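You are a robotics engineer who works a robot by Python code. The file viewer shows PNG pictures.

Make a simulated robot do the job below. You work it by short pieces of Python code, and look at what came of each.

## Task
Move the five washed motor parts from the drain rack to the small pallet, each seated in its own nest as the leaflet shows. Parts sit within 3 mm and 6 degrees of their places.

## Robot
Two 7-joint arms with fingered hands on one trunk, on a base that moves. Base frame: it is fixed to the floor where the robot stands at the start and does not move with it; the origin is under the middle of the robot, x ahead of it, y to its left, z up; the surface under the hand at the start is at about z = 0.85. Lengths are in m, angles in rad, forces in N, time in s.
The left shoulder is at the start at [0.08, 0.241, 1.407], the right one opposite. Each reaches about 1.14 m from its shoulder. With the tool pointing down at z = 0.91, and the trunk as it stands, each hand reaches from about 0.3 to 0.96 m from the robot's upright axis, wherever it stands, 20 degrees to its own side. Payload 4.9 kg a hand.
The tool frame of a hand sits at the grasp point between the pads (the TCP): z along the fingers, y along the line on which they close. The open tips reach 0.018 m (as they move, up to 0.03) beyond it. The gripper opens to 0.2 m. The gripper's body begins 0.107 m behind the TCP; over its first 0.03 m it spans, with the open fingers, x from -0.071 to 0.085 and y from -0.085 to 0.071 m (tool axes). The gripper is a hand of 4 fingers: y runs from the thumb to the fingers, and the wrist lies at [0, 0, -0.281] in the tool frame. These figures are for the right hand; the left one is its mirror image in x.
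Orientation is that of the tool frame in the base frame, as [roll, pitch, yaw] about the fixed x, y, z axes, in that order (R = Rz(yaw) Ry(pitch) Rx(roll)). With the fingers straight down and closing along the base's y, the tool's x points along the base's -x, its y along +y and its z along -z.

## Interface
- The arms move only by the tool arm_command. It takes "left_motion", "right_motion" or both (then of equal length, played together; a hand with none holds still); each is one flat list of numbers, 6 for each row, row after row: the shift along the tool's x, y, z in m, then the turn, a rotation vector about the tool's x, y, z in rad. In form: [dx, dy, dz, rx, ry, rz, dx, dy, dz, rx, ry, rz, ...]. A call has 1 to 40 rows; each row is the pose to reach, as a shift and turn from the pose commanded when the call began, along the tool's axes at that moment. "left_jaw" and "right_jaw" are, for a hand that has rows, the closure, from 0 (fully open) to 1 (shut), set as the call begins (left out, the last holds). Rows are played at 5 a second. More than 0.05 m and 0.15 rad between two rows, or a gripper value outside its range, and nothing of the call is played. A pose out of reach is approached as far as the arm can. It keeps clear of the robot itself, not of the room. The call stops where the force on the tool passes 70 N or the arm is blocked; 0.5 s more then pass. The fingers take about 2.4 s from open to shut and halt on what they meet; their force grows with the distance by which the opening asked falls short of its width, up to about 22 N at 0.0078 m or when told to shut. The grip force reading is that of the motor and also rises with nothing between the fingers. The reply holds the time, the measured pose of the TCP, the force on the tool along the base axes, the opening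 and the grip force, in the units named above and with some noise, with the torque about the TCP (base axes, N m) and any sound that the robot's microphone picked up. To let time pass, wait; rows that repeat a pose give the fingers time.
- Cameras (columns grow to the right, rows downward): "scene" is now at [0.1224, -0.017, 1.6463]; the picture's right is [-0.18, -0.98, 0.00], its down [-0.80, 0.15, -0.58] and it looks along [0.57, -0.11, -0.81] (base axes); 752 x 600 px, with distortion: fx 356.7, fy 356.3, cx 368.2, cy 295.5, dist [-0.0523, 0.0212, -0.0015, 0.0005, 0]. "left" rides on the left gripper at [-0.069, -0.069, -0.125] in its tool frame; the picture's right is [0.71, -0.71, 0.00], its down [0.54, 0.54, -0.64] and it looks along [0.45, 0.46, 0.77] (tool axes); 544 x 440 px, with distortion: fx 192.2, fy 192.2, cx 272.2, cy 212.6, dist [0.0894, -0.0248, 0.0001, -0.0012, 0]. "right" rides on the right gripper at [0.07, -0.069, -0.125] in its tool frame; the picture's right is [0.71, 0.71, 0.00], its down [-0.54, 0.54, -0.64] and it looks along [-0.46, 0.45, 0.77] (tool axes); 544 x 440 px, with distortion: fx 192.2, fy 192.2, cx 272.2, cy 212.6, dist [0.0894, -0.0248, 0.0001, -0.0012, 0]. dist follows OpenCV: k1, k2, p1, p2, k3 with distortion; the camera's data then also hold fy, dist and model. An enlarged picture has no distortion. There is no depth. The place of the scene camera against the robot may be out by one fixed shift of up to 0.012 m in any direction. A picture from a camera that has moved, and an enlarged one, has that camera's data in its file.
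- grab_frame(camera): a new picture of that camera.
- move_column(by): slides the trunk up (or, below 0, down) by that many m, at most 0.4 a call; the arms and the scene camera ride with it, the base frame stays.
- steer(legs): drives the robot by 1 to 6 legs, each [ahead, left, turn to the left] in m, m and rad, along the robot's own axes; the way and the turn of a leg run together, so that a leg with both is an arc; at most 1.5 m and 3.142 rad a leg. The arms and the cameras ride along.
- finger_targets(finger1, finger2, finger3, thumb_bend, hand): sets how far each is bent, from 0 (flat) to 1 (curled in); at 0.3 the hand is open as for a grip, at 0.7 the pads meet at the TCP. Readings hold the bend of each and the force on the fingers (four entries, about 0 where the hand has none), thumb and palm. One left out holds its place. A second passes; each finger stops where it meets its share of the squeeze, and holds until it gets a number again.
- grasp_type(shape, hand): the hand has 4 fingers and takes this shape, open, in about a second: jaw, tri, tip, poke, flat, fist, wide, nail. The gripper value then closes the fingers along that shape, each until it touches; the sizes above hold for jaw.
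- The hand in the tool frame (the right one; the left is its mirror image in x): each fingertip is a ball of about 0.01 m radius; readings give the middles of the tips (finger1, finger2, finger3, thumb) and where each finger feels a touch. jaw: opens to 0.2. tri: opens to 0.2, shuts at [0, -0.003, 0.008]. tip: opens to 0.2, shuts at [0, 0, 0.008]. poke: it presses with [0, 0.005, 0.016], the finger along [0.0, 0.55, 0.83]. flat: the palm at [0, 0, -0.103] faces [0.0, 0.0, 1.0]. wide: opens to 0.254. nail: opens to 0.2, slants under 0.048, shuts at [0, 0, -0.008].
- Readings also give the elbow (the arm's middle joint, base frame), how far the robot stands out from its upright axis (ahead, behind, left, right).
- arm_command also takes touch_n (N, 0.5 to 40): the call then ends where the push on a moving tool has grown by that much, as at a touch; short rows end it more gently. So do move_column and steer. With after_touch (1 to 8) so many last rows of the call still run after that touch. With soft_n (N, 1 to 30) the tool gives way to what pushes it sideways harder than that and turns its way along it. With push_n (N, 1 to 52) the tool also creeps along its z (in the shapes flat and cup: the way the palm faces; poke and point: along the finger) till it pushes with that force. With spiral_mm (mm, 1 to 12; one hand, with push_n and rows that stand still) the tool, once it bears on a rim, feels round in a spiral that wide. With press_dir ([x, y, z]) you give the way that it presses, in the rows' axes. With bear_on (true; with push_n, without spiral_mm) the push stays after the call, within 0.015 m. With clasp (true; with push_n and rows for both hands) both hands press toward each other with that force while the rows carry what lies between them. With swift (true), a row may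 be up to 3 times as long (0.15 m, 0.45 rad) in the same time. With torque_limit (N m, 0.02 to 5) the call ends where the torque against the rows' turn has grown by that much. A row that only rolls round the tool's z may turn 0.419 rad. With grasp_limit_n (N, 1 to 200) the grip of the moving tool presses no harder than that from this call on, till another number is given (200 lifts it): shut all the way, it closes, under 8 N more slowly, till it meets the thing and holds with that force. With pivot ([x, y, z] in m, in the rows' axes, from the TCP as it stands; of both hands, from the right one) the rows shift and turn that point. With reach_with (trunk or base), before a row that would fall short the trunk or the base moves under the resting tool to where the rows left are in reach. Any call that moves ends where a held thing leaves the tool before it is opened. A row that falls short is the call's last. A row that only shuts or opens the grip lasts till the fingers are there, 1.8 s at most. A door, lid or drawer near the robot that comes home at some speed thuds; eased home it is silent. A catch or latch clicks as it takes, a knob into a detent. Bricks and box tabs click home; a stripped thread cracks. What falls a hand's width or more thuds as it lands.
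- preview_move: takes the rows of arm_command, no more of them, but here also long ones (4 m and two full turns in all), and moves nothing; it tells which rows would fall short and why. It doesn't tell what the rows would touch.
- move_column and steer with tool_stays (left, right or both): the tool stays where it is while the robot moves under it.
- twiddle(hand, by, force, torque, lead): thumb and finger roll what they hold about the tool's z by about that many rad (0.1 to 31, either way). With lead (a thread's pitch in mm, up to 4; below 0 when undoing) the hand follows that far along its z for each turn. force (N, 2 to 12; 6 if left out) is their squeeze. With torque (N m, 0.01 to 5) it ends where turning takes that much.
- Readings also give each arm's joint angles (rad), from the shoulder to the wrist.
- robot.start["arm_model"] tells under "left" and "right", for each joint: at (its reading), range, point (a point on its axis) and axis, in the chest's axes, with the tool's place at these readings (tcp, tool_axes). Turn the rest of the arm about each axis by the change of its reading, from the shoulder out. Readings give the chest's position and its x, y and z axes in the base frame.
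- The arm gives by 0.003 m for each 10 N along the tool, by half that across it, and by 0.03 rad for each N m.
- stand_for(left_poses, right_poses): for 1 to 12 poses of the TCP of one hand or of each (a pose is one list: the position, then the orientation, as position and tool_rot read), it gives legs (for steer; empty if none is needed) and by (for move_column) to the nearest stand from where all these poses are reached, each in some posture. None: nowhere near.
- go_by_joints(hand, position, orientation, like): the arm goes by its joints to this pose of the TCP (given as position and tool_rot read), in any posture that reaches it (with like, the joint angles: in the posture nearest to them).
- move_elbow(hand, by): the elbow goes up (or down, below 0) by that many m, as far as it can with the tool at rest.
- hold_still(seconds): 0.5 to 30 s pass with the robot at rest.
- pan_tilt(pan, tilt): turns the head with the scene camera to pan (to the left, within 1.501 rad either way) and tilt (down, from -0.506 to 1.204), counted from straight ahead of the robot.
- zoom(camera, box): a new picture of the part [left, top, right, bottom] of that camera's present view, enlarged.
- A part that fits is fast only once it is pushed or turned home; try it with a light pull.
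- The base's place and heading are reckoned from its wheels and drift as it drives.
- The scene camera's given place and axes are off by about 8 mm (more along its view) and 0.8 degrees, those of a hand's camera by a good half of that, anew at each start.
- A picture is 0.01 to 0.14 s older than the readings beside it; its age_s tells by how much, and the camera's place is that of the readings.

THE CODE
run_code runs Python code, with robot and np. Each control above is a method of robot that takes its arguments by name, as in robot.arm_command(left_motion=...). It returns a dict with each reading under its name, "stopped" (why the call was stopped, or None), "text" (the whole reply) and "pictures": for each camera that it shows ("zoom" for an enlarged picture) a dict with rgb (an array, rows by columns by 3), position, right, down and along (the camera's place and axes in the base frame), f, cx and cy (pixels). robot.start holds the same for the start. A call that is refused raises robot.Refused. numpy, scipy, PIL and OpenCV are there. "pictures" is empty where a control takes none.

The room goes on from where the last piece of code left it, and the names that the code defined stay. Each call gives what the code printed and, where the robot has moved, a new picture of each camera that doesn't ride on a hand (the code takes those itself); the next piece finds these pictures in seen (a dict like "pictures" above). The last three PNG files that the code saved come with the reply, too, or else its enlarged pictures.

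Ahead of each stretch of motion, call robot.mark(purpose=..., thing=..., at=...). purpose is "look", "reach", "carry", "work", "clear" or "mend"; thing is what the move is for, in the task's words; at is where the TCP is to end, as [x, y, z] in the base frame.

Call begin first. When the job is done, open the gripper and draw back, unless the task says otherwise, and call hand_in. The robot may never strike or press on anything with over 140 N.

Request:
begin()

```text
The code runs in /workdir/runs/start0.
t: 0.0
left_position: [0.6799, 0.2471, 1.1348]
left_tool_rot: [-3.141, -0.001, 3.141]
left_wrist_force: [0.6, 0.2, -0.4]
left_moment: [0.01, 0.0, -0.03]
left_width: 0.1999
left_grip_force: 0.1
left_shape: jaw
left_bend: [0.3, 0.3, 0.3, 0.3]
left_finger forces: [0.0, 0.0, 0.0, 0.0, 0.0, 0.0]
left_fingertips: [[-0.1101, 0.0003, 0.0081], [0.0003, 0.1108, 0.0075], [0.1097, -0.0003, 0.0077], [-0.0002, -0.1098, 0.0077]]
left_joint angles: [0.792, 1.182, -1.185, 1.82, 1.25, -2.014, 2.447]
left_elbow: [0.3989, 0.512, 1.2542]
right_position: [0.6106, -0.3832, 1.2344]
right_tool_rot: [3.141, -0.001, -3.141]
right_wrist_force: [1.2, -0.2, 0.2]
right_moment: [0.01, -0.01, 0.01]
right_width: 0.1996
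right_grip_force: 0.3
right_shape: jaw
right_bend: [0.3, 0.3, 0.3, 0.3]
right_finger forces: [0.0, 0.0, 0.0, 0.0, 0.0, 0.0]
right_fingertips: [[0.1093, -0.0002, 0.0077], [0.0, 0.1095, 0.0078], [-0.1089, -0.0003, 0.0083], [-0.0005, -0.1093, 0.0081]]
right_joint angles: [1.117, 1.407, -1.182, 1.946, 1.552, -1.99, -0.778]
right_elbow: [0.3119, -0.6216, 1.351]
trunk travel left (down, up): [-0.425, 0.415]
robot x, y, heading: [0.0022, -0.0018, -0.002]
stands out: [0.801, 0.3, 0.605, 0.714]
chest position: [0.0059, -0.0015, 1.4075]
chest axes: [[1.0, 0.0, -0.0046], [0.0, 1.0, 0.0006], [0.0046, -0.0006, 1.0]]
head pan, tilt: [-0.185, 0.942]
at 0 s; pictures: scene
```

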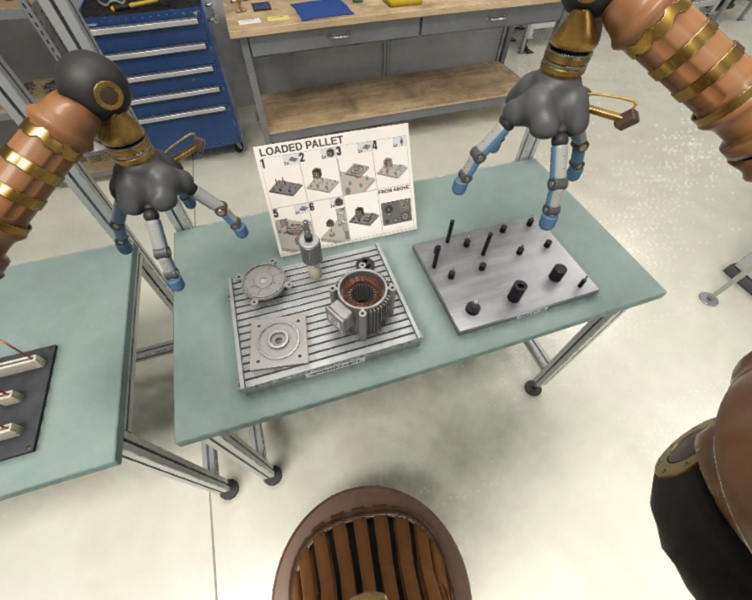

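```python
from PIL import Image
import json
def sv(p,name):
    Image.fromarray(p['rgb']).save(name)
def meta(p): return {k:(np.round(v,4).tolist() if isinstance(v,(np.ndarray,list)) else v) for k,v in p.items() if k!='rgb'}
print(robot.start.keys())
print(meta(robot.start['pictures']['scene']))
Z={}
for n,b in dict(leaf=[245,115,425,260],rack=[215,215,435,400],pal=[400,190,610,350]).items():
    r=robot.zoom(camera='scene',box=b); p=r['pictures']['zoom']; Z[n]=p; sv(p,n+'.png'); print(n,p['rgb'].shape,meta(p))
print(robot.start['arm_model'])
```

```text
dict_keys(['stopped', 'text', 't', 'left_position', 'left_tool_rot', 'left_wrist_force', 'left_moment', 'left_width', 'left_grip_force', 'left_shape', 'left_bend', 'left_finger forces', 'left_fingertips', 'left_joint angles', 'left_elbow', 'right_position', 'right_tool_rot', 'right_wrist_force', 'right_moment', 'right_width', 'right_grip_force', 'right_shape', 'right_bend', 'right_finger forces', 'right_fingertips', 'right_joint angles', 'right_elbow', 'trunk travel left (down, up)', 'robot x, y, heading', 'stands out', 'chest position', 'chest axes', 'head pan, tilt', 'pictures', 'arm_model'])
{'position': [0.1224, -0.017, 1.6463], 'right': [-0.1842, -0.9829, 0.0002], 'down': [-0.7982, 0.1495, -0.5836], 'along': [0.5735, -0.1077, -0.8121], 'f': 356.7, 'cx': 368.2, 'cy': 295.5, 'fy': 356.3, 'dist': [-0.0523, 0.0212, -0.0015, 0.0005, 0.0], 'model': 'radial', 'age_s': 0.046}
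leaf (599, 752, 3) {'position': [0.1224, -0.017, 1.6463], 'right': [-0.1842, -0.9829, 0.0002], 'down': [-0.7982, 0.1495, -0.5836], 'along': [0.5735, -0.1077, -0.8121], 'f': 1445.0, 'cx': 513.3, 'cy': 743.1, 'age_s': 0.046}
rack (599, 752, 3) {'position': [0.1224, -0.017, 1.6463], 'right': [-0.1842, -0.9829, 0.0002], 'down': [-0.7982, 0.1495, -0.5836], 'along': [0.5735, -0.1077, -0.8121], 'f': 1138.5, 'cx': 516.7, 'cy': 259.7, 'age_s': 0.046}
pal (599, 752, 3) {'position': [0.1224, -0.017, 1.6463], 'right': [-0.1842, -0.9829, 0.0002], 'down': [-0.7982, 0.1495, -0.5836], 'along': [0.5735, -0.1077, -0.8121], 'f': 1246.9, 'cx': -111.4, 'cy': 389.8, 'age_s': 0.046}
{'left': {'at': [0.79325, 1.18176, -1.18455, 1.82003, 1.25035, -2.01481, 2.44678], 'range': [[-1.8675, 1.8675], [-1.15192, 2.16421], [-2.56563, 2.56563], [0.03491, 2.56563], [-2.86234, 2.86234], [-2.00713, 2.00713], [-3.00197, 3.00197]], 'point': [[0.073, 0.2419, 0.1106], [0.0735, 0.2418, 0.0003], [0.1608, 0.3303, -0.0502], [0.396, 0.5139, -0.1535], [0.5058, 0.4431, -0.1077], [0.6671, 0.2485, 0.0143], [0.6677, 0.2485, -0.0557]], 'axis': [[-0.0046, 0.0006, 1.0], [0.7126, -0.7016, 0.0037], [-0.6509, -0.6591, 0.3767], [0.0259, -0.5152, -0.8567], [-0.5748, 0.6935, -0.4345], [-0.7681, -0.6403, -0.0058], [-0.0079, 0.0005, 1.0]], 'slides': [False, False, False, False, False, False, False], 'tcp': [0.6693, 0.2484, -0.2664], 'tool_axes': [[-1.0, -0.0001, -0.0079], [-0.0001, 1.0, -0.0005], [0.0079, -0.0005, -1.0]]}, 'right': {'at': [1.11631, 1.40639, -1.18106, 1.94604, 1.55142, -1.98968, -0.77824], 'range': [[-1.8675, 1.8675], [-1.15192, 2.16421], [-2.56563, 2.56563], [0.03491, 2.56563], [-2.86234, 2.86234], [-2.00713, 2.00713], [-3.00197, 3.00197]], 'point': [[0.073, -0.24, 0.111], [0.0735, -0.2401, 0.0006], [0.1317, -0.359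, -0.021], [0.3029, -0.622, -0.0557], [0.4169, -0.5649, -0.0018], [0.5961, -0.3822, 0.1136], [0.5966, -0.3822, 0.0436]], 'axis': [[0.0046, -0.0006, -1.0], [-0.8985, -0.4389, -0.0039], [0.4338, -0.8865, -0.1611], [-0.2792, -0.3022, 0.9114], [0.6381, 0.6509, 0.4113], [0.712, -0.7022, 0.0066], [0.0082, -0.0011, -1.0]], 'slides': [False, False, False, False, False, False, False], 'tcp': [0.5984, -0.3825, -0.1671], 'tool_axes': [[-1.0, 0.0002, -0.0082], [0.0002, 1.0, -0.0011], [0.0082, -0.0011, -1.0]]}}
at 0 s; pictures: leaf.png, rack.png, pal.png
```

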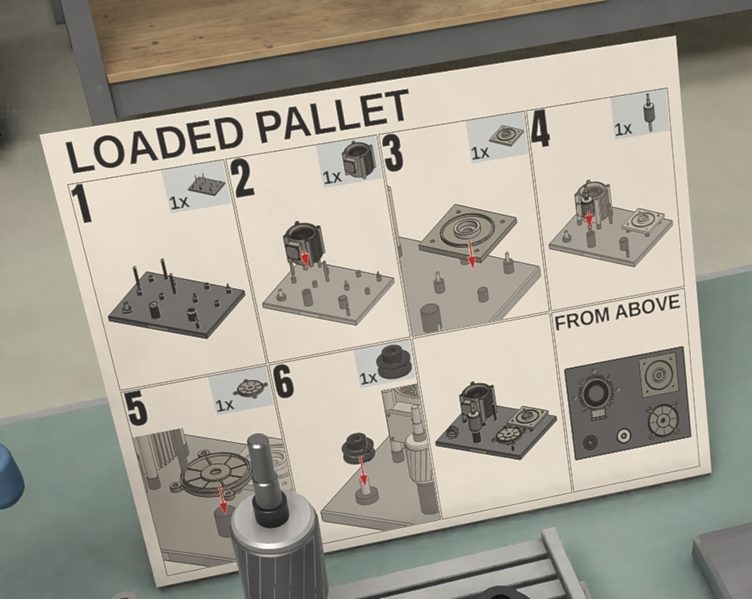

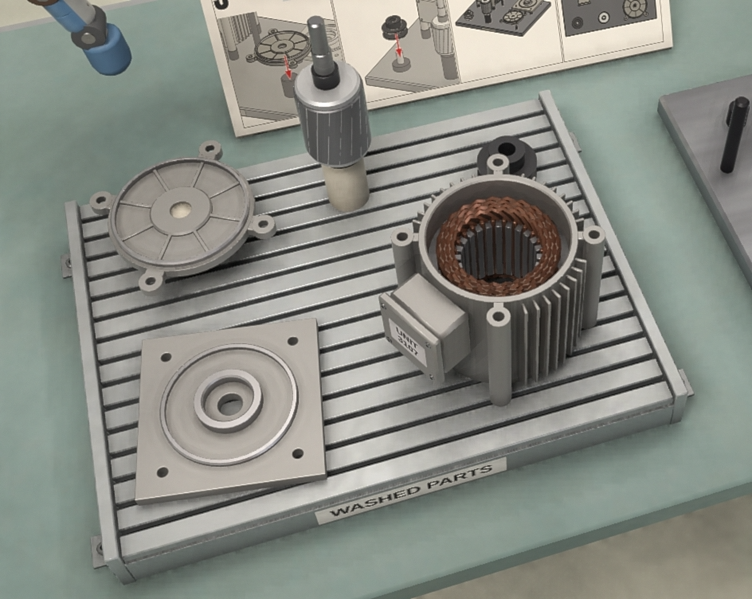

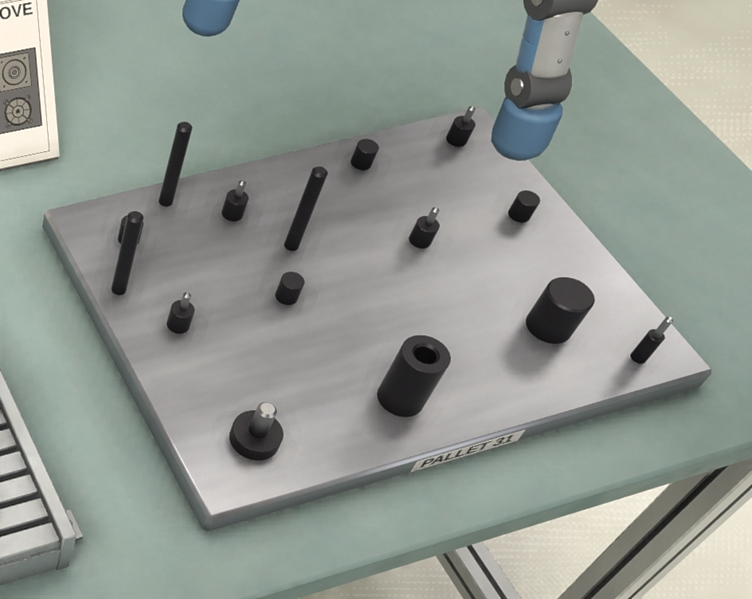

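```python
def zm(b,name,cam='scene'):
    r=robot.zoom(camera=cam,box=b); p=r['pictures']['zoom']; Z[name]=p; sv(p,name+'.png'); return p
zm([372,180,422,232],'l_top')
zm([298,150,348,200],'l_2')
zm([335,150,385,200],'l_3')
```

```text
at 0 s; pictures: l_top.png, l_2.png, l_3.png
```

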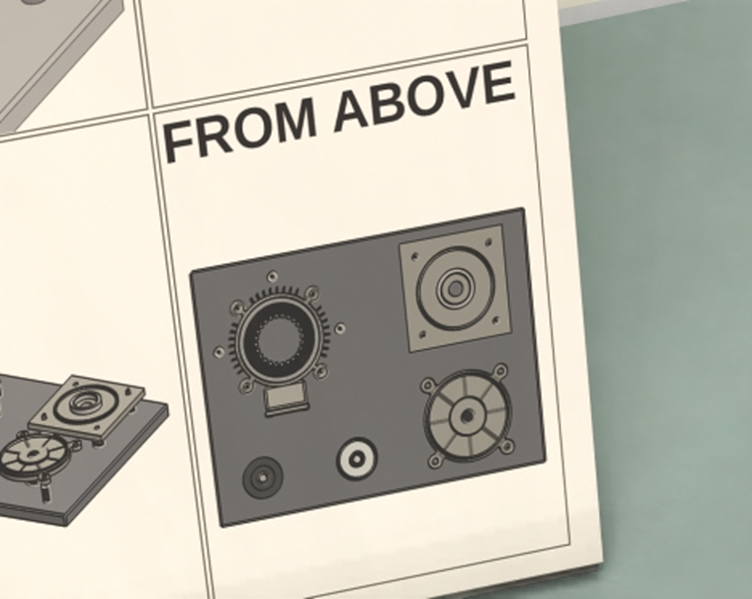

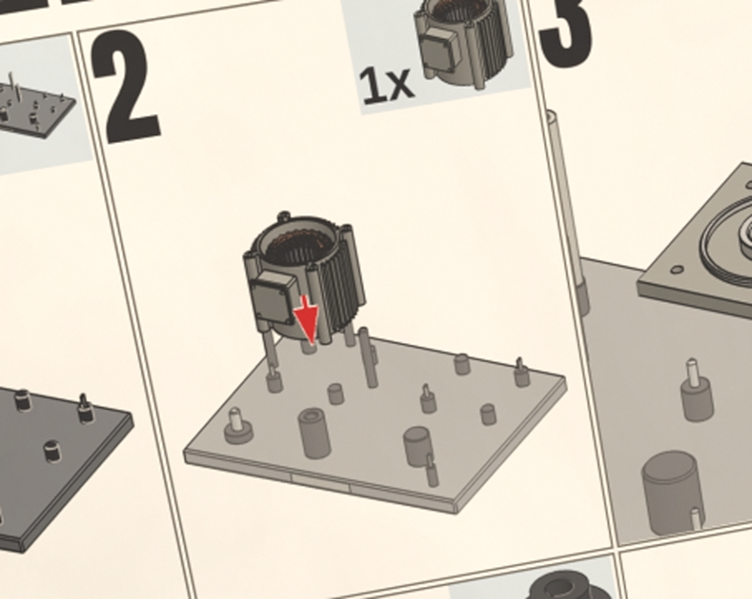

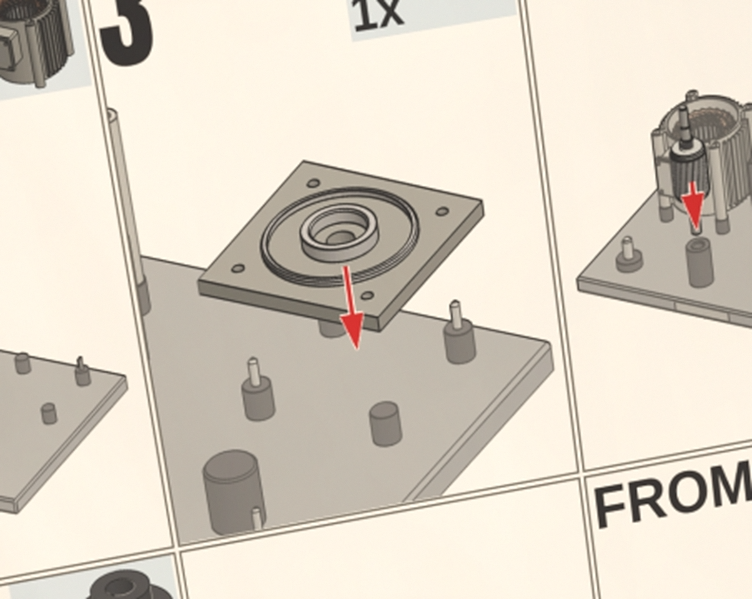

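```python
zm([368,140,418,190],'l_4')
zm([270,200,345,250],'l_56')
zm([342,190,392,240],'l_7')
```

```text
at 0 s; pictures: l_4.png, l_56.png, l_7.png
```

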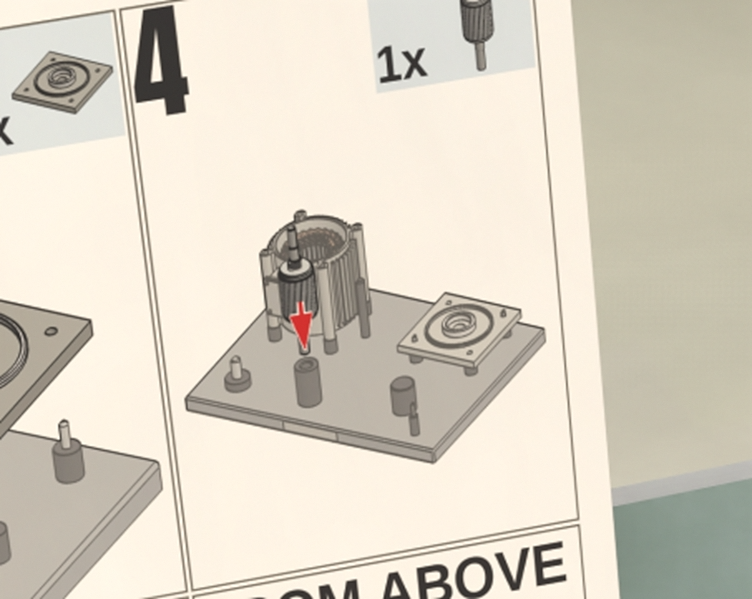

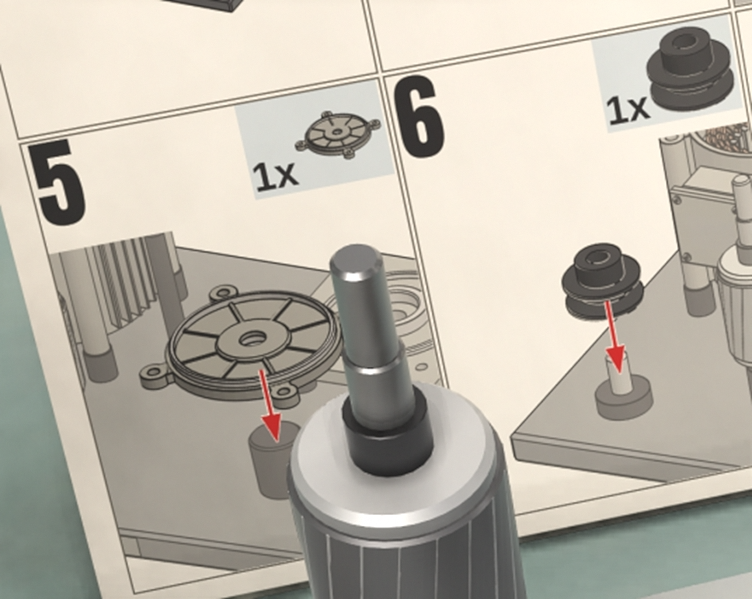

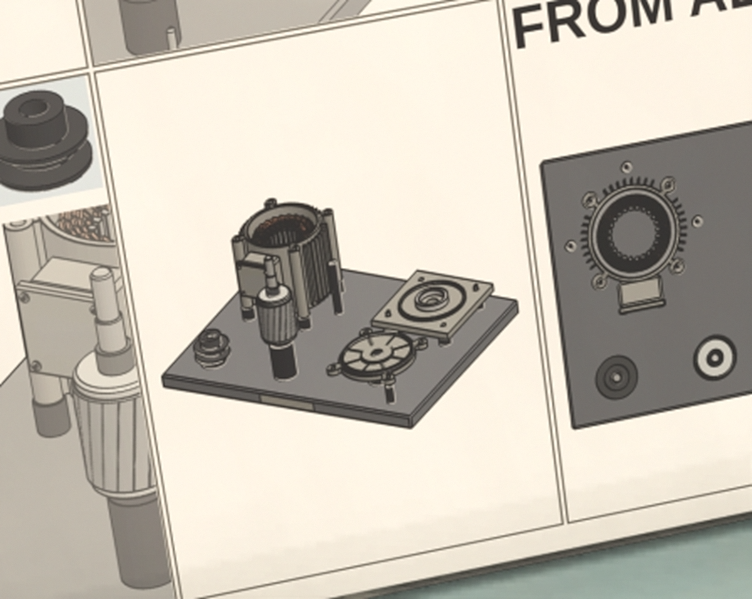

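```python
zm([320,250,405,345],'housing')
zm([235,250,310,310],'shield')
zm([240,305,320,375],'flange')
```

```text
at 0 s; pictures: housing.png, shield.png, flange.png
```

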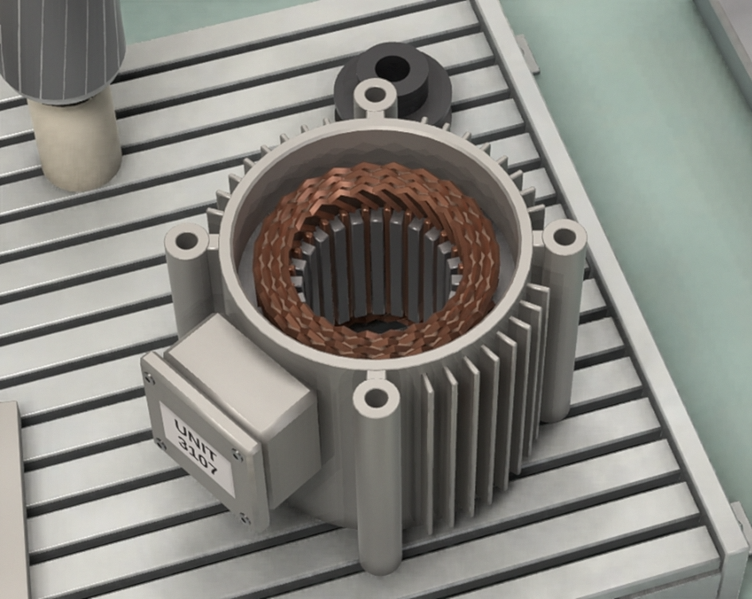

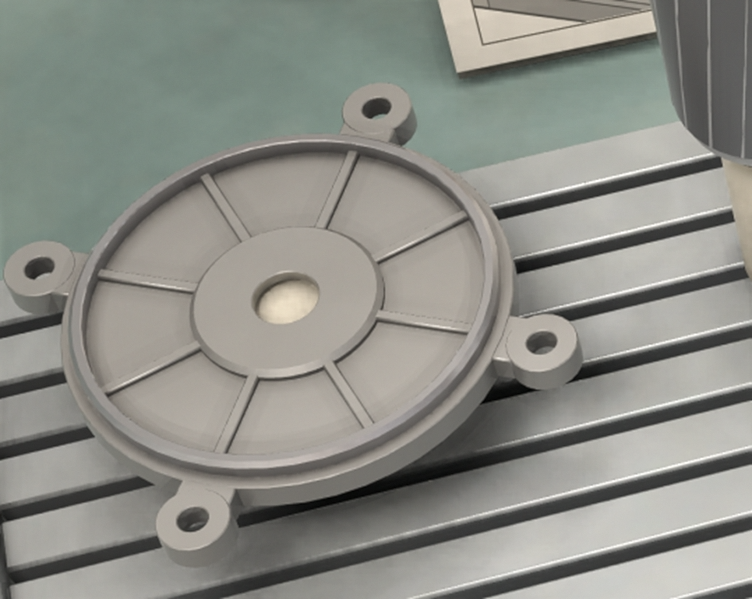

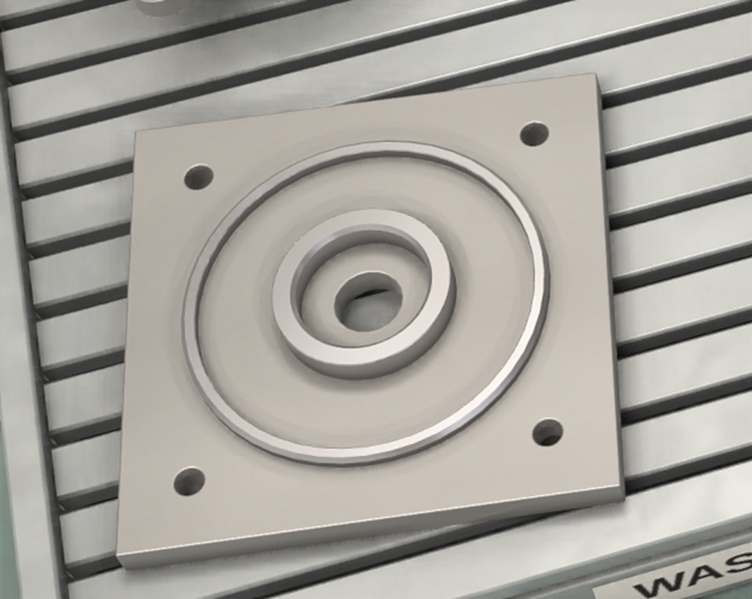

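```python
for c in ['left','right']:
    r=robot.grab_frame(camera=c); p=r['pictures'][c]; Z[c+'0']=p; sv(p,c+'0.png'); print(meta(p))
zm([280,215,350,290],'rotor')
```

```text
{'position': [0.7485, 0.1772, 1.2598], 'right': [-0.7074, -0.7068, 0.0005], 'down': [-0.5398, 0.5408, 0.6451], 'along': [-0.4562, 0.4561, -0.7642], 'f': 192.2, 'cx': 272.2, 'cy': 212.6, 'fy': 192.2, 'dist': [0.0894, -0.0248, 0.0001, -0.0012, 0.0], 'model': 'radial', 'age_s': 0.051}
{'position': [0.5401, -0.4538, 1.3592], 'right': [-0.7078, 0.7064, 0.0015], 'down': [0.5418, 0.5415, 0.6429], 'along': [0.4533, 0.4559, -0.7659], 'f': 192.2, 'cx': 272.2, 'cy': 212.6, 'fy': 192.2, 'dist': [0.0894, -0.0248, 0.0001, -0.0012, 0.0], 'model': 'radial', 'age_s': 0.04}
at 0 s; pictures: left0.png, right0.png, rotor.png
```

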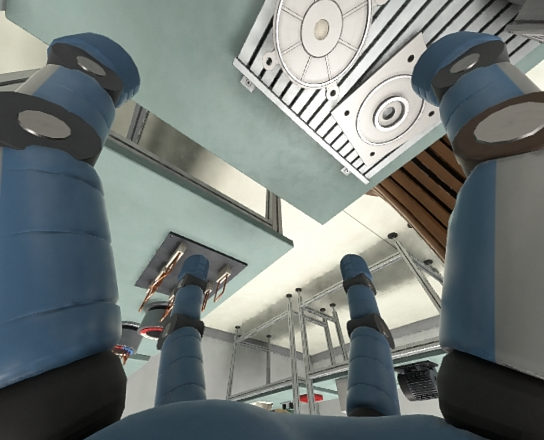

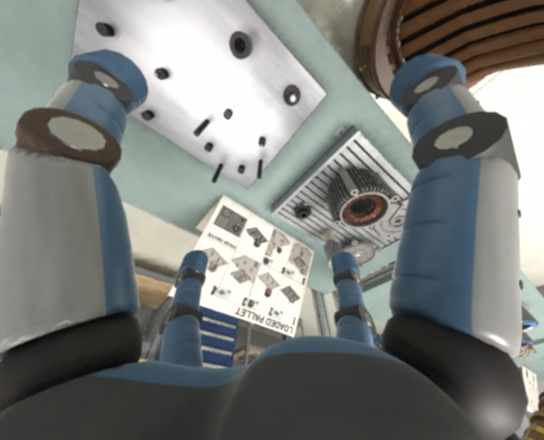

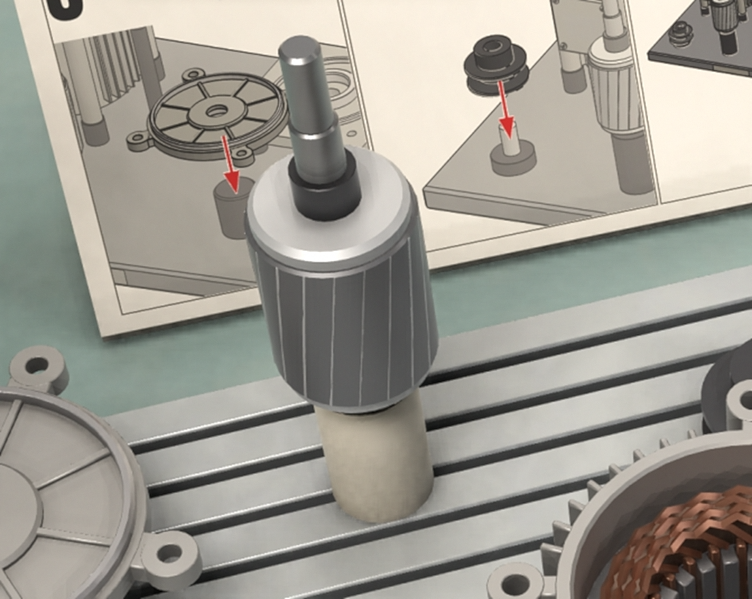

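```python
zm([408,210,513,294],'s_p1')
zm([485,200,590,284],'s_p2')
zm([450,255,555,339],'s_p3')
```

```text
at 0 s; pictures: s_p1.png, s_p2.png, s_p3.png
```

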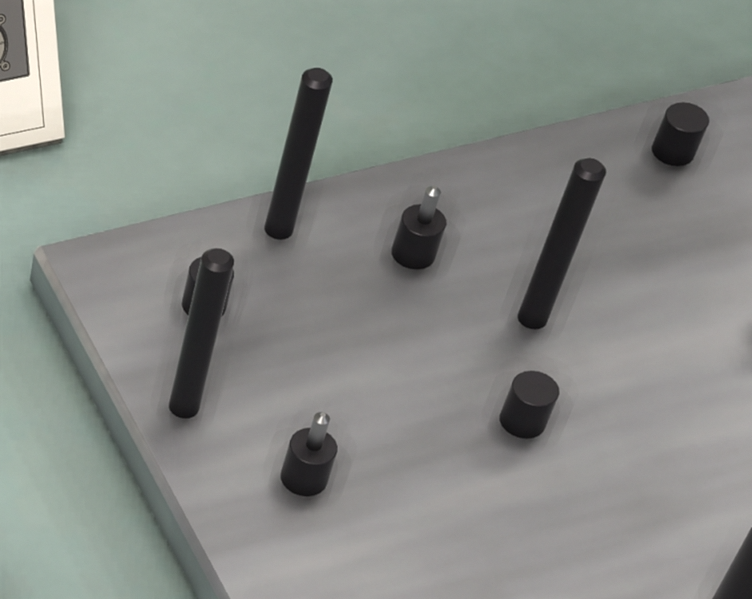

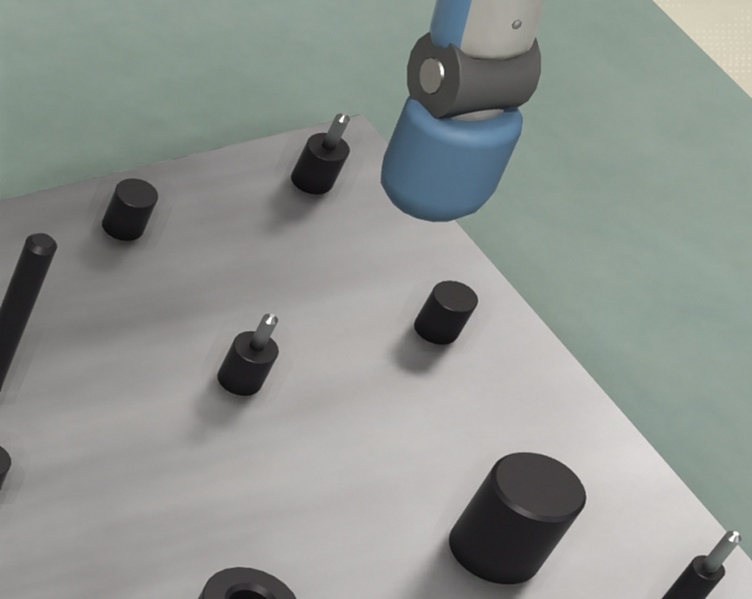

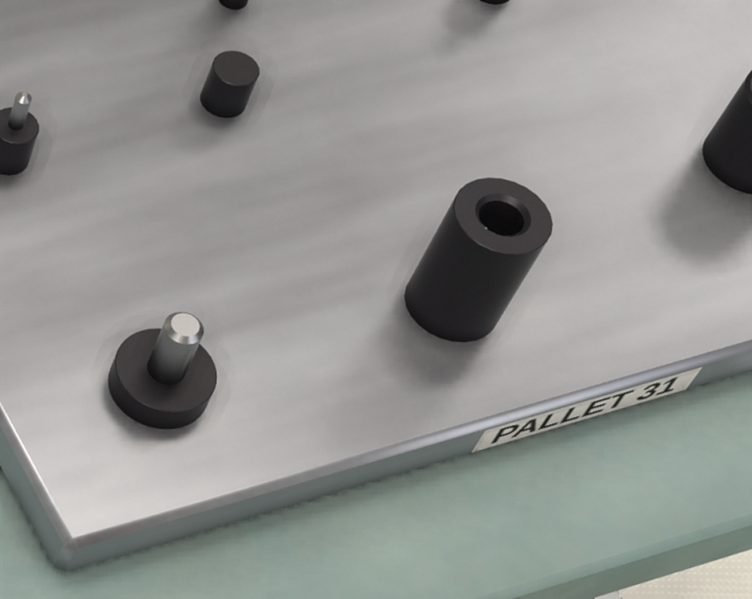

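```python
for b,n in [([185,100,295,190],'r_p1'),([215,20,335,117],'r_p2'),([75,10,215,130],'r_p3')]:
    p=zm(b,n,'right'); print(p['rgb'].shape, meta(p))
```

```text
(442, 544, 3) {'position': [0.5401, -0.4538, 1.3592], 'right': [-0.7078, 0.7064, 0.0015], 'down': [0.5418, 0.5415, 0.6429], 'along': [0.4533, 0.4559, -0.7659], 'f': 965.9, 'cx': 429.7, 'cy': 551.9, 'age_s': 0.04}
(442, 544, 3) {'position': [0.5401, -0.4538, 1.3592], 'right': [-0.7078, 0.7064, 0.0015], 'down': [0.5418, 0.5415, 0.6429], 'along': [0.4533, 0.4559, -0.7659], 'f': 894.3, 'cx': 258.9, 'cy': 860.2, 'age_s': 0.04}
(442, 544, 3) {'position': [0.5401, -0.4538, 1.3592], 'right': [-0.7078, 0.7064, 0.0015], 'down': [0.5418, 0.5415, 0.6429], 'along': [0.4533, 0.4559, -0.7659], 'f': 753.4, 'cx': 737.3, 'cy': 744.3, 'age_s': 0.04}
at 0 s; pictures: r_p1.png, r_p2.png, r_p3.png
```

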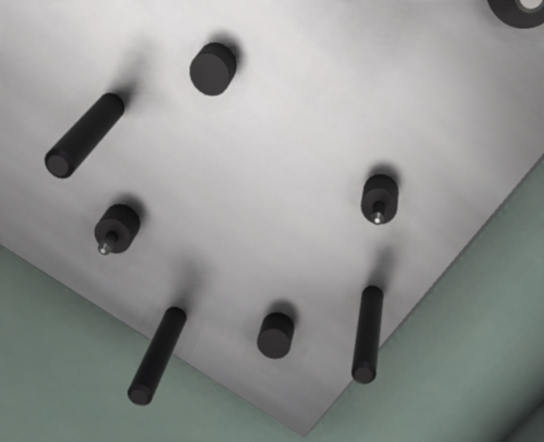

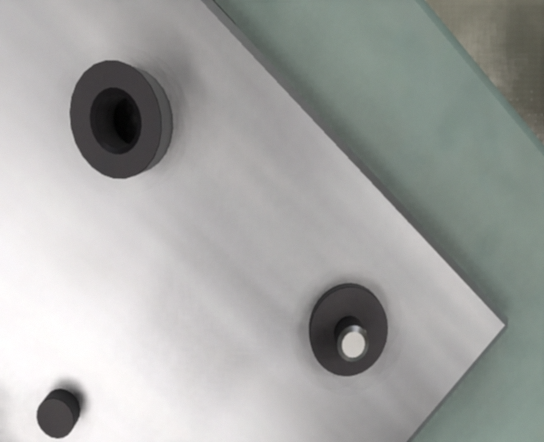

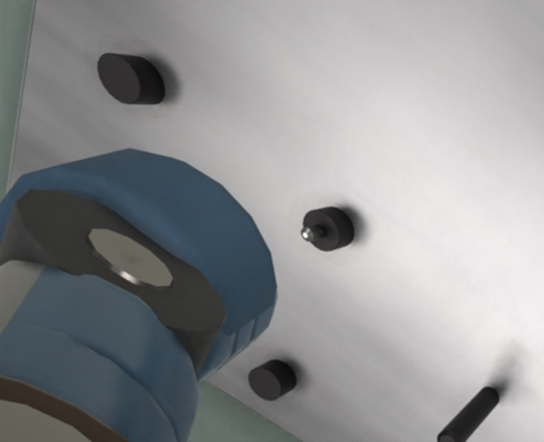

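```python
for b,n,c in [([280,150,410,255],'r_h','right'),([255,0,385,105],'l_s','left'),([320,50,460,163],'l_f','left')]:
    p=zm(b,n,c); print(p['rgb'].shape, meta(p))
```

```text
(442, 544, 3) {'position': [0.5401, -0.4538, 1.3592], 'right': [-0.7078, 0.7064, 0.0015], 'down': [0.5418, 0.5415, 0.6429], 'along': [0.4533, 0.4559, -0.7659], 'f': 814.2, 'cx': -26.7, 'cy': 262.8, 'age_s': 0.04}
(442, 544, 3) {'position': [0.7485, 0.1772, 1.2598], 'right': [-0.7074, -0.7068, 0.0005], 'down': [-0.5398, 0.5408, 0.6451], 'along': [-0.4562, 0.4561, -0.7642], 'f': 837.0, 'cx': 72.5, 'cy': 878.8, 'age_s': 0.051}
(442, 544, 3) {'position': [0.7485, 0.1772, 1.2598], 'right': [-0.7074, -0.7068, 0.0005], 'down': [-0.5398, 0.5408, 0.6451], 'along': [-0.4562, 0.4561, -0.7642], 'f': 785.8, 'cx': -184.6, 'cy': 633.0, 'age_s': 0.051}
at 0 s; pictures: r_h.png, l_s.png, l_f.png
```

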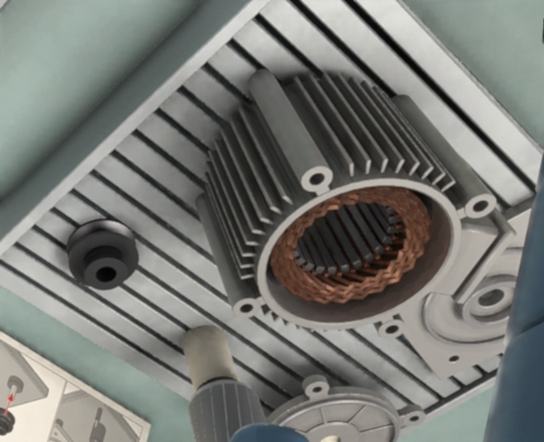

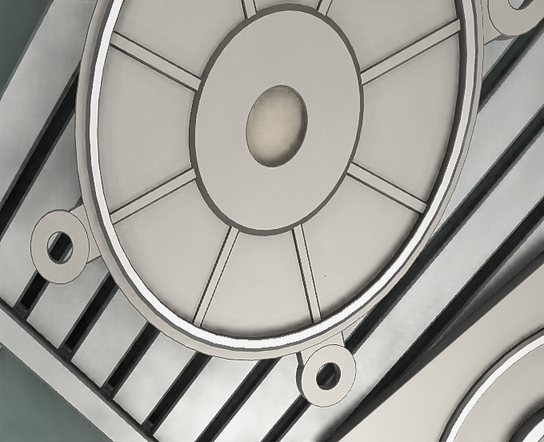

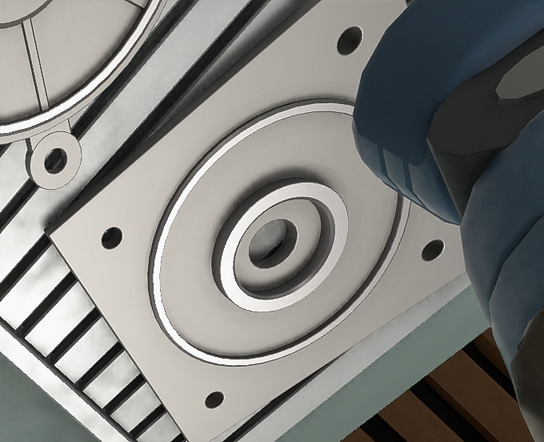

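```python
import cv2
from scipy.spatial.transform import Rotation as Rot
from scipy.optimize import least_squares
np.set_printoptions(precision=4,suppress=True,linewidth=160)
CAM={n:'scene' for n in ['housing','shield','flange','rotor','s_p1','s_p2','s_p3','pal','rack','leaf']}
CAM.update({n:'right' for n in ['r_p1','r_p2','r_p3','r_h','right0']}); CAM.update({n:'left' for n in ['l_s','l_f','left0']})
CAL={c:np.zeros(6) for c in ['scene','left','right']}
def campose(n,cal=None):
    p=Z[n]; d=(cal or CAL)[CAM[n]]
    R=np.array([p['right'],p['down'],p['along']],float).T
    U,_,Vt=np.linalg.svd(R); R=U@Vt
    return np.array(p['position'])+R@d[:3], R@Rot.from_rotvec(d[3:]).as_matrix()
def proj(n,X,cal=None):
    p=Z[n]; o,R=campose(n,cal); q=(np.atleast_2d(X)-o)@R
    x=q[:,0]/q[:,2]; y=q[:,1]/q[:,2]
    if 'dist' in p:
        k1,k2,p1,p2,k3=p['dist']; r2=x*x+y*y; s=1+k1*r2+k2*r2*r2+k3*r2**3
        x,y=x*s+2*p1*x*y+p2*(r2+2*x*x), y*s+p1*(r2+2*y*y)+2*p2*x*y
    return np.c_[p['f']*x+p['cx'],p.get('fy',p['f'])*y+p['cy']]
def ray(n,uv,cal=None):
    p=Z[n]; o,R=campose(n,cal)
    if 'dist' in p:
        K=np.array([[p['f'],0,p['cx']],[0,p['fy'],p['cy']],[0,0,1]])
        x,y=cv2.undistortPointsIter(np.array([[uv]],float),K,np.array(p['dist']),None,None,(3,100,1e-9))[0,0]
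    else: x,y=(uv[0]-p['cx'])/p['f'],(uv[1]-p['cy'])/p['f']
    d=R@np.array([x,y,1]); return o,d/np.linalg.norm(d)
def onz(n,uv,z):
    o,d=ray(n,uv); return o+d*(z-o[2])/d[2]
def tri(obs):
    A=np.zeros((3,3)); b=np.zeros(3)
    for n,uv in obs.items():
        o,d=ray(n,uv); M=np.eye(3)-np.outer(d,d); A+=M; b+=M@o
    X=np.linalg.solve(A,b)
    return X,max(np.linalg.norm(np.cross(X-ray(n,uv)[0],ray(n,uv)[1])) for n,uv in obs.items())
OBS={
'HpN':{'s_p1':(321.5,417),'r_p1':(378,218)},
'HpF':{'s_p1':(433,190),'r_p1':(103.5,250)},
'HsNR':{'s_p1':(535.5,388),'r_p1':(210,74)},
'RodL':{'s_p1':(217.5,259),'r_p1':(363,374)},
'RodF':{'s_p1':(317,77),'r_p1':(139,395)},
'RodR':{'s_p1':(590,168),'r_p1':(58,164)},
'FsFL':{'s_p1':(686.5,118),'s_p2':(136,194),'r_p3':(268,381)},
'FpN':{'s_p2':(270,318),'r_p3':(305,234.5)},
'FsNR':{'s_p2':(455,296),'r_p3':(119,78)},
'Sleeve':{'s_p3':(503,215.5),'r_p2':(116,120)},
'PPin':{'s_p3':(184,324),'r_p2':(353,345)},
'PalNL':{'s_p3':(74,538),'r_p2':(503,323)},
'Lfar':{'housing':(374.5,94),'r_h':(246,308)},
'Lright':{'housing':(564,236),'r_h':(317,179)},
'Lnear':{'housing':(376,398),'r_h':(480,205)},
'Lleft':{'housing':(186,241),'r_h':(392,329)},
'Pul':{'housing':(392,68),'r_h':(105,275)},
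'Sfar':{'shield':(376,108),'r_h':(316,387)},
'Sright':{'shield':(540.5,342),'r_h':(414,418)},
'Snear':{'shield':(192,518),'l_s':(327,376),'l_f':(55,160)},
'Sleft':{'shield':(38,268),'l_s':(59,247)},
'Sc':{'shield':(285,296),'l_s':(277,125)},
'Ffl':{'flange':(198.5,177),'l_f':(111.5,238)},
'Ffr':{'flange':(534,134),'l_f':(349,40),'r_h':(454,358)},
'Fnr':{'flange':(547.5,432),'l_f':(432.5,250)},
'Fnl':{'flange':(189,481),'l_f':(214.5,399.5)},
}
for k,o in OBS.items(): print(k,*tri(o))
```

```text
HpN [ 0.6757 -0.3509  0.9241] 0.0020741608881234205
HpF [ 0.7765 -0.4309  0.9276] 0.0030354929444971297
HsNR [ 0.6842 -0.4416  0.9123] 0.0016308287757665222
RodL [ 0.7201 -0.3167  0.9689] 0.002453113093582188
RodF [ 0.8025 -0.3827  0.9706] 0.003916639132260951
RodR [ 0.7326 -0.4649  0.9762] 0.002762365578485147
FsFL [ 0.8016 -0.5507  0.923 ] 0.005311344583789966
FpN [ 0.7143 -0.5639  0.937 ] 0.0013466898236754303
FsNR [ 0.7187 -0.6471  0.9301] 0.00040512630830649785
Sleeve [ 0.5772 -0.4875  0.9475] 0.00045676926615553857
PPin [ 0.5656 -0.3708  0.9275] 0.00012584812100075048
PalNL [ 0.5128 -0.3209  0.8848] 0.0005144467528453787
Lfar [ 0.6603 -0.1046  1.0082] 0.0018526800064319923
Lright [ 0.5826 -0.159   1.0094] 0.001202385351548192
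Lnear [ 0.5294 -0.0814  1.0075] 0.0006111366797269042
Lleft [ 0.6068 -0.0266  1.0073] 0.0010567813118148805
Pul [ 0.7385 -0.1249  0.931 ] 0.0018561650255229315
Sfar [0.7171 0.0961 0.9553] 0.03691147901904123
Sright [0.6377 0.0688 1.0041] 0.0019396599857296746
Snear [0.6522 0.1572 0.9436] 0.0066769713814267785
Sleft [0.7376 0.1972 0.9435] 0.005203790998906154
Sc [0.7136 0.1348 0.9485] 0.005062881237642818
Ffl [0.6026 0.1555 0.9115] 0.0048079211864437135
Ffr [0.5976 0.0713 0.947 ] 0.020495200333193596
Fnr [0.5055 0.0647 0.9118] 0.004682917052635971
Fnl [0.508  0.1586 0.9113] 0.00483311144307351
at 0 s; pictures: none, as the robot has not moved
```

```python
OBS['Sfar']={'shield':(376,108)}
OBS['Sright']={'shield':(540.5,342),'r_h':(316,387)}
OBS['Snear']['r_h']=(414,418)
del OBS['Ffr']['r_h']; OBS['Ffl']['r_h']=(454,358)
OBS['HsFL']={'r_p1':(274,341)}
OBS['FpF']={'s_p2':(343,117)}
GROUPS=[['HpN','HpF'],['RodL','RodF','RodR'],['FsFL','FsNR'],['FpN','FpF'],['HsNR','HsFL'],['Lfar','Lright','Lnear','Lleft'],['Sfar','Sright','Snear','Sleft'],['Ffl','Ffr','Fnr','Fnl']]
SQ=[['Lfar','Lright','Lnear','Lleft'],['Sfar','Sright','Snear','Sleft'],['Ffl','Ffr','Fnr','Fnl']]
PT={}
VIEWG={}  # view -> pose-noise group
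EXTRA=[]
def ba(verbose=True):
    global CAL
    names=list(OBS); cams=['scene','left','right']
    X0=[]
    for k in names:
        if k in PT: X0.append(PT[k]); continue
        o=OBS[k]
        if len({tuple(np.round(Z[n]['position'],3)) for n in o})>1: X0.append(tri(o)[0])
        else: n=list(o)[0]; X0.append(onz(n,o[n],0.92))
    x0=np.r_[np.concatenate([CAL[c] for c in cams]),np.ravel(X0)]
    def res(x,det=False):
        cal={c:x[6*i:6*i+6] for i,c in enumerate(cams)}
        P=dict(zip(names,x[18:].reshape(-1,3))); r=[]; D={}
        r+=list(cal['scene']/np.array([.006,.006,.009,.009,.009,.009]))
        for c in cams[1:]: r+=list(cal[c]/np.array([.003,.003,.004,.005,.005,.005]))
        for k in names:
            for n,uv in OBS[k].items():
                e=(proj(n,P[k],cal)[0]-uv)/Z[n]['f']
                s=0.0006 if CAM[n]=='scene' else 0.0015
                r+=list(e/s); D[k,n]=e*np.linalg.norm(P[k]-Z[n]['position'])*1000
        for g in GROUPS:
            z=np.array([P[k][2] for k in g]); r+=list((z-z.mean())/0.0003)
        for g in SQ:
            q=np.array([P[k] for k in g]); r+=list((q[0]+q[2]-q[1]-q[3])[:2]/0.0004)
            a=q[0]-q[2]; b=q[1]-q[3]; r+=[(np.linalg.norm(a)-np.linalg.norm(b))/0.0004,a@b/np.linalg.norm(a)/0.0004]
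        for f in EXTRA: r+=list(f(P))
        return (D,P,cal) if det else np.array(r)
    s=least_squares(res,x0,x_scale=0.001,loss='soft_l1',f_scale=2)
    D,P,cal=res(s.x,True); CAL=cal; PT.update(P)
    C=np.linalg.pinv(s.jac.T@s.jac); sd=np.sqrt(np.diag(C))[18:].reshape(-1,3)
    if verbose:
        print('cost',s.cost); [print(c,cal[c]) for c in cams]
        for k,d in zip(names,sd): print(k,P[k],'sd',np.round(d*1000,1),{n:np.round(D[k,n],1).tolist() for n in OBS[k] if np.abs(D[k,n]).max()>0.6})
ba()
```

```text
cost 9.019162407116196
scene [ 0.0024 -0.0015  0.0121 -0.0031  0.0012  0.0071]
left [-0.0003  0.0002  0.0049  0.0003 -0.0027  0.0025]
right [-0.0006  0.0013 -0.0039  0.0008 -0.0013 -0.0057]
HpN [ 0.6773 -0.3525  0.9181] sd [2.8 3.1 4.1] {}
HpF [ 0.7812 -0.4342  0.9181] sd [3.1 3.6 4.1] {}
HsNR [ 0.6881 -0.445   0.9016] sd [3.  3.6 4.3] {}
RodL [ 0.7208 -0.3181  0.9649] sd [2.7 3.  3.9] {}
RodF [ 0.8051 -0.3848  0.9649] sd [3.  3.3 3.9] {}
RodR [ 0.7383 -0.4691  0.9648] sd [2.9 3.7 3.9] {}
FsFL [ 0.8134 -0.5609  0.903 ] sd [3.6 4.4 4.8] {'r_p3': [-0.4, 1.4]}
FpN [ 0.7241 -0.5738  0.9173] sd [3.3 4.4 4.6] {}
FsNR [ 0.733  -0.6646  0.903 ] sd [3.5 5.2 4.8] {}
Sleeve [ 0.5794 -0.4914  0.9364] sd [2.9 3.7 4.1] {}
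PPin [ 0.5662 -0.3722  0.9214] sd [2.8 3.2 4. ] {}
PalNL [ 0.5129 -0.322   0.8806] sd [3.  3.  4.2] {}
Lfar [ 0.658  -0.1074  1.0096] sd [2.5 2.5 3.5] {}
Lright [ 0.5813 -0.1607  1.0097] sd [2.6 2.5 3.5] {}
Lnear [ 0.528  -0.084   1.0096] sd [2.7 2.5 3.5] {}
Lleft [ 0.6047 -0.0307  1.0097] sd [2.5 2.6 3.5] {}
Pul [ 0.7362 -0.1277  0.932 ] sd [2.7 2.6 4.1] {'r_h': [0.2, -0.7]}
Sfar [0.7747 0.1091 0.9414] sd [2.8 3.  4.1] {}
Sright [0.6892 0.0716 0.9414] sd [2.7 2.8 4.1] {'r_h': [0.5, 1.3]}
Snear [0.6516 0.1571 0.9415] sd [2.7 3.1 4.1] {}
Sleft [0.7371 0.1947 0.9415] sd [2.8 3.3 4.1] {}
Sc [0.7132 0.1328 0.9449] sd [2.7 3.  4.1] {}
Ffl [0.603  0.1541 0.9103] sd [2.8 3.1 4.3] {}
Ffr [0.5994 0.0608 0.9102] sd [2.7 2.8 4.3] {}
Fnr [0.506  0.0644 0.9103] sd [2.9 2.8 4.3] {}
Fnl [0.5096 0.1577 0.9104] sd [2.9 3.1 4.3] {}
HsFL [ 0.769  -0.3424  0.9016] sd [3.1 3.3 4.4] {}
FpF [ 0.8274 -0.656   0.9173] sd [4.  5.2 4.7] {}
at 0 s; pictures: none, as the robot has not moved
```

```python
def ang(v): return np.degrees(np.arctan2(v[1],v[0]))
def u(a): a=np.radians(a); return np.array([np.cos(a),np.sin(a),0])
def sq(g,P=None):
    q=np.array([(P or PT)[k] for k in g]); c=q.mean(0)
    a=np.angle(sum(np.exp(4j*np.radians(ang(x-c))) for x in q))/4
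    return c,np.degrees(a),np.linalg.norm((q-c)[:,:2],axis=1).mean()
for g in SQ: print(sq(g))
Hc,Ha,_=sq(SQ[0]); bd=Ha+135
eb,et=u(bd),u(bd+90)
def loc(X): d=X-Hc; return np.array([d@eb,d@et,d[2]])
def sympair(n,a,b):
    s=least_squares(lambda z:[loc(onz(n,a,z[0]))[1]+loc(onz(n,b,z[0]))[1]],[0.98]); return loc(onz(n,a,s.x[0])),loc(onz(n,b,s.x[0]))
print('cover top outer',sympair('housing',(142,358),(253,448)))
print('box top',sympair('housing',(165,355),(262,438)))
def onvert(n,uv,c):
    o,d=ray(n,uv); t=((c-o)[:2]@d[:2])/(d[:2]@d[:2]); X=o+t*d; return X[2],np.linalg.norm((X-c)[:2])
def onplane(n,uv,p0,nn):
    o,d=ray(n,uv); return o+d*((p0-o)@nn)/(d@nn)
print('near lug foot',onvert('housing',(380,556),PT['Lnear']))
for uv in [(220,243),(532,243),(376,120),(376,370),(233,243),(519,243)]: print('ring',np.linalg.norm(loc(onz('housing',uv,Hc[2]))[:2]))
for uv in [(353,398),(399,398),(366,398),(387,398)]: print('lug',np.linalg.norm(onz('housing',uv,Hc[2])-PT['Lnear']))
print('fin',tri({'housing':(549,288),'r_h':(351,174)}))
# leaflet
for uv in [(160,586),(712,473)]: print('leaf foot',onz('leaf',uv,0.865))
print('leaf top',tri({'leaf':(40,134),'right0':(300,334)}),tri({'leaf':(676,37),'right0':(171,296)}))
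print('rotor peg foot',onz('rotor',(383,482),0.90))
c=onz('rotor',(383,482),0.90)
for uv in [(299,50),(313,125),(324,172),(331,203),(355,345)]: print(onvert('rotor',uv,c))
print('rack corners',[onz('rack',uv,0.90) for uv in [(70,205),(547,93),(683,395),(115,565)]])
```

```text
(array([ 0.593 , -0.0957,  1.0096]), np.float64(-10.179245996046879), np.float64(0.06604952825542194))
(array([0.7132, 0.1331, 0.9415]), np.float64(-21.295815525615975), np.float64(0.06605980638894444))
(array([0.5545, 0.1093, 0.9103]), np.float64(42.79387969610269), np.float64(0.06606172735262975))
cover top outer (array([ 0.0865, -0.0267, -0.0098]), array([ 0.0848,  0.0267, -0.0098]))
box top (array([ 0.0787, -0.0241, -0.0137]), array([ 0.0786,  0.0241, -0.0137]))
near lug foot (np.float64(0.9009930680499262), np.float64(0.0003036622446726222))
ring 0.05415529590605141
ring 0.054739024313365275
ring 0.05374031405639368
ring 0.0549422017195437
ring 0.04962172619036636
ring 0.05020986831251389
lug 0.0076834584988105204
lug 0.007597331492616786
lug 0.003365220910641262
lug 0.003611669400809488
fin (array([ 0.5654, -0.1503,  1.0065]), np.float64(0.0023861881932515034))
leaf foot [0.8554 0.0972 0.865 ]
leaf foot [ 0.8896 -0.3193  0.865 ]
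leaf top (array([0.9775, 0.1085, 1.1323]), np.float64(0.007642259658172704)) (array([ 1.0267, -0.3028,  1.1311]), np.float64(0.0002694290173190023))
rotor peg foot [0.7388 0.005  0.9   ]
(np.float64(1.0917979774308546), np.float64(0.0001731194732070291))
(np.float64(1.0632165537038554), np.float64(1.5428261862539196e-05))
(np.float64(1.0442825681350216), np.float64(0.0004935258313159903))
(np.float64(1.0314120836368503), np.float64(0.0007664543030764087))
(np.float64(0.9686687697138752), np.float64(0.0003537350979253251))
rack corners [array([0.7728, 0.2322, 0.9   ]), array([ 0.8208, -0.1801,  0.9   ]), array([ 0.5041, -0.2155,  0.9   ]), array([0.4528, 0.1923, 0.9   ])]
at 0 s; pictures: none, as the robot has not moved
```

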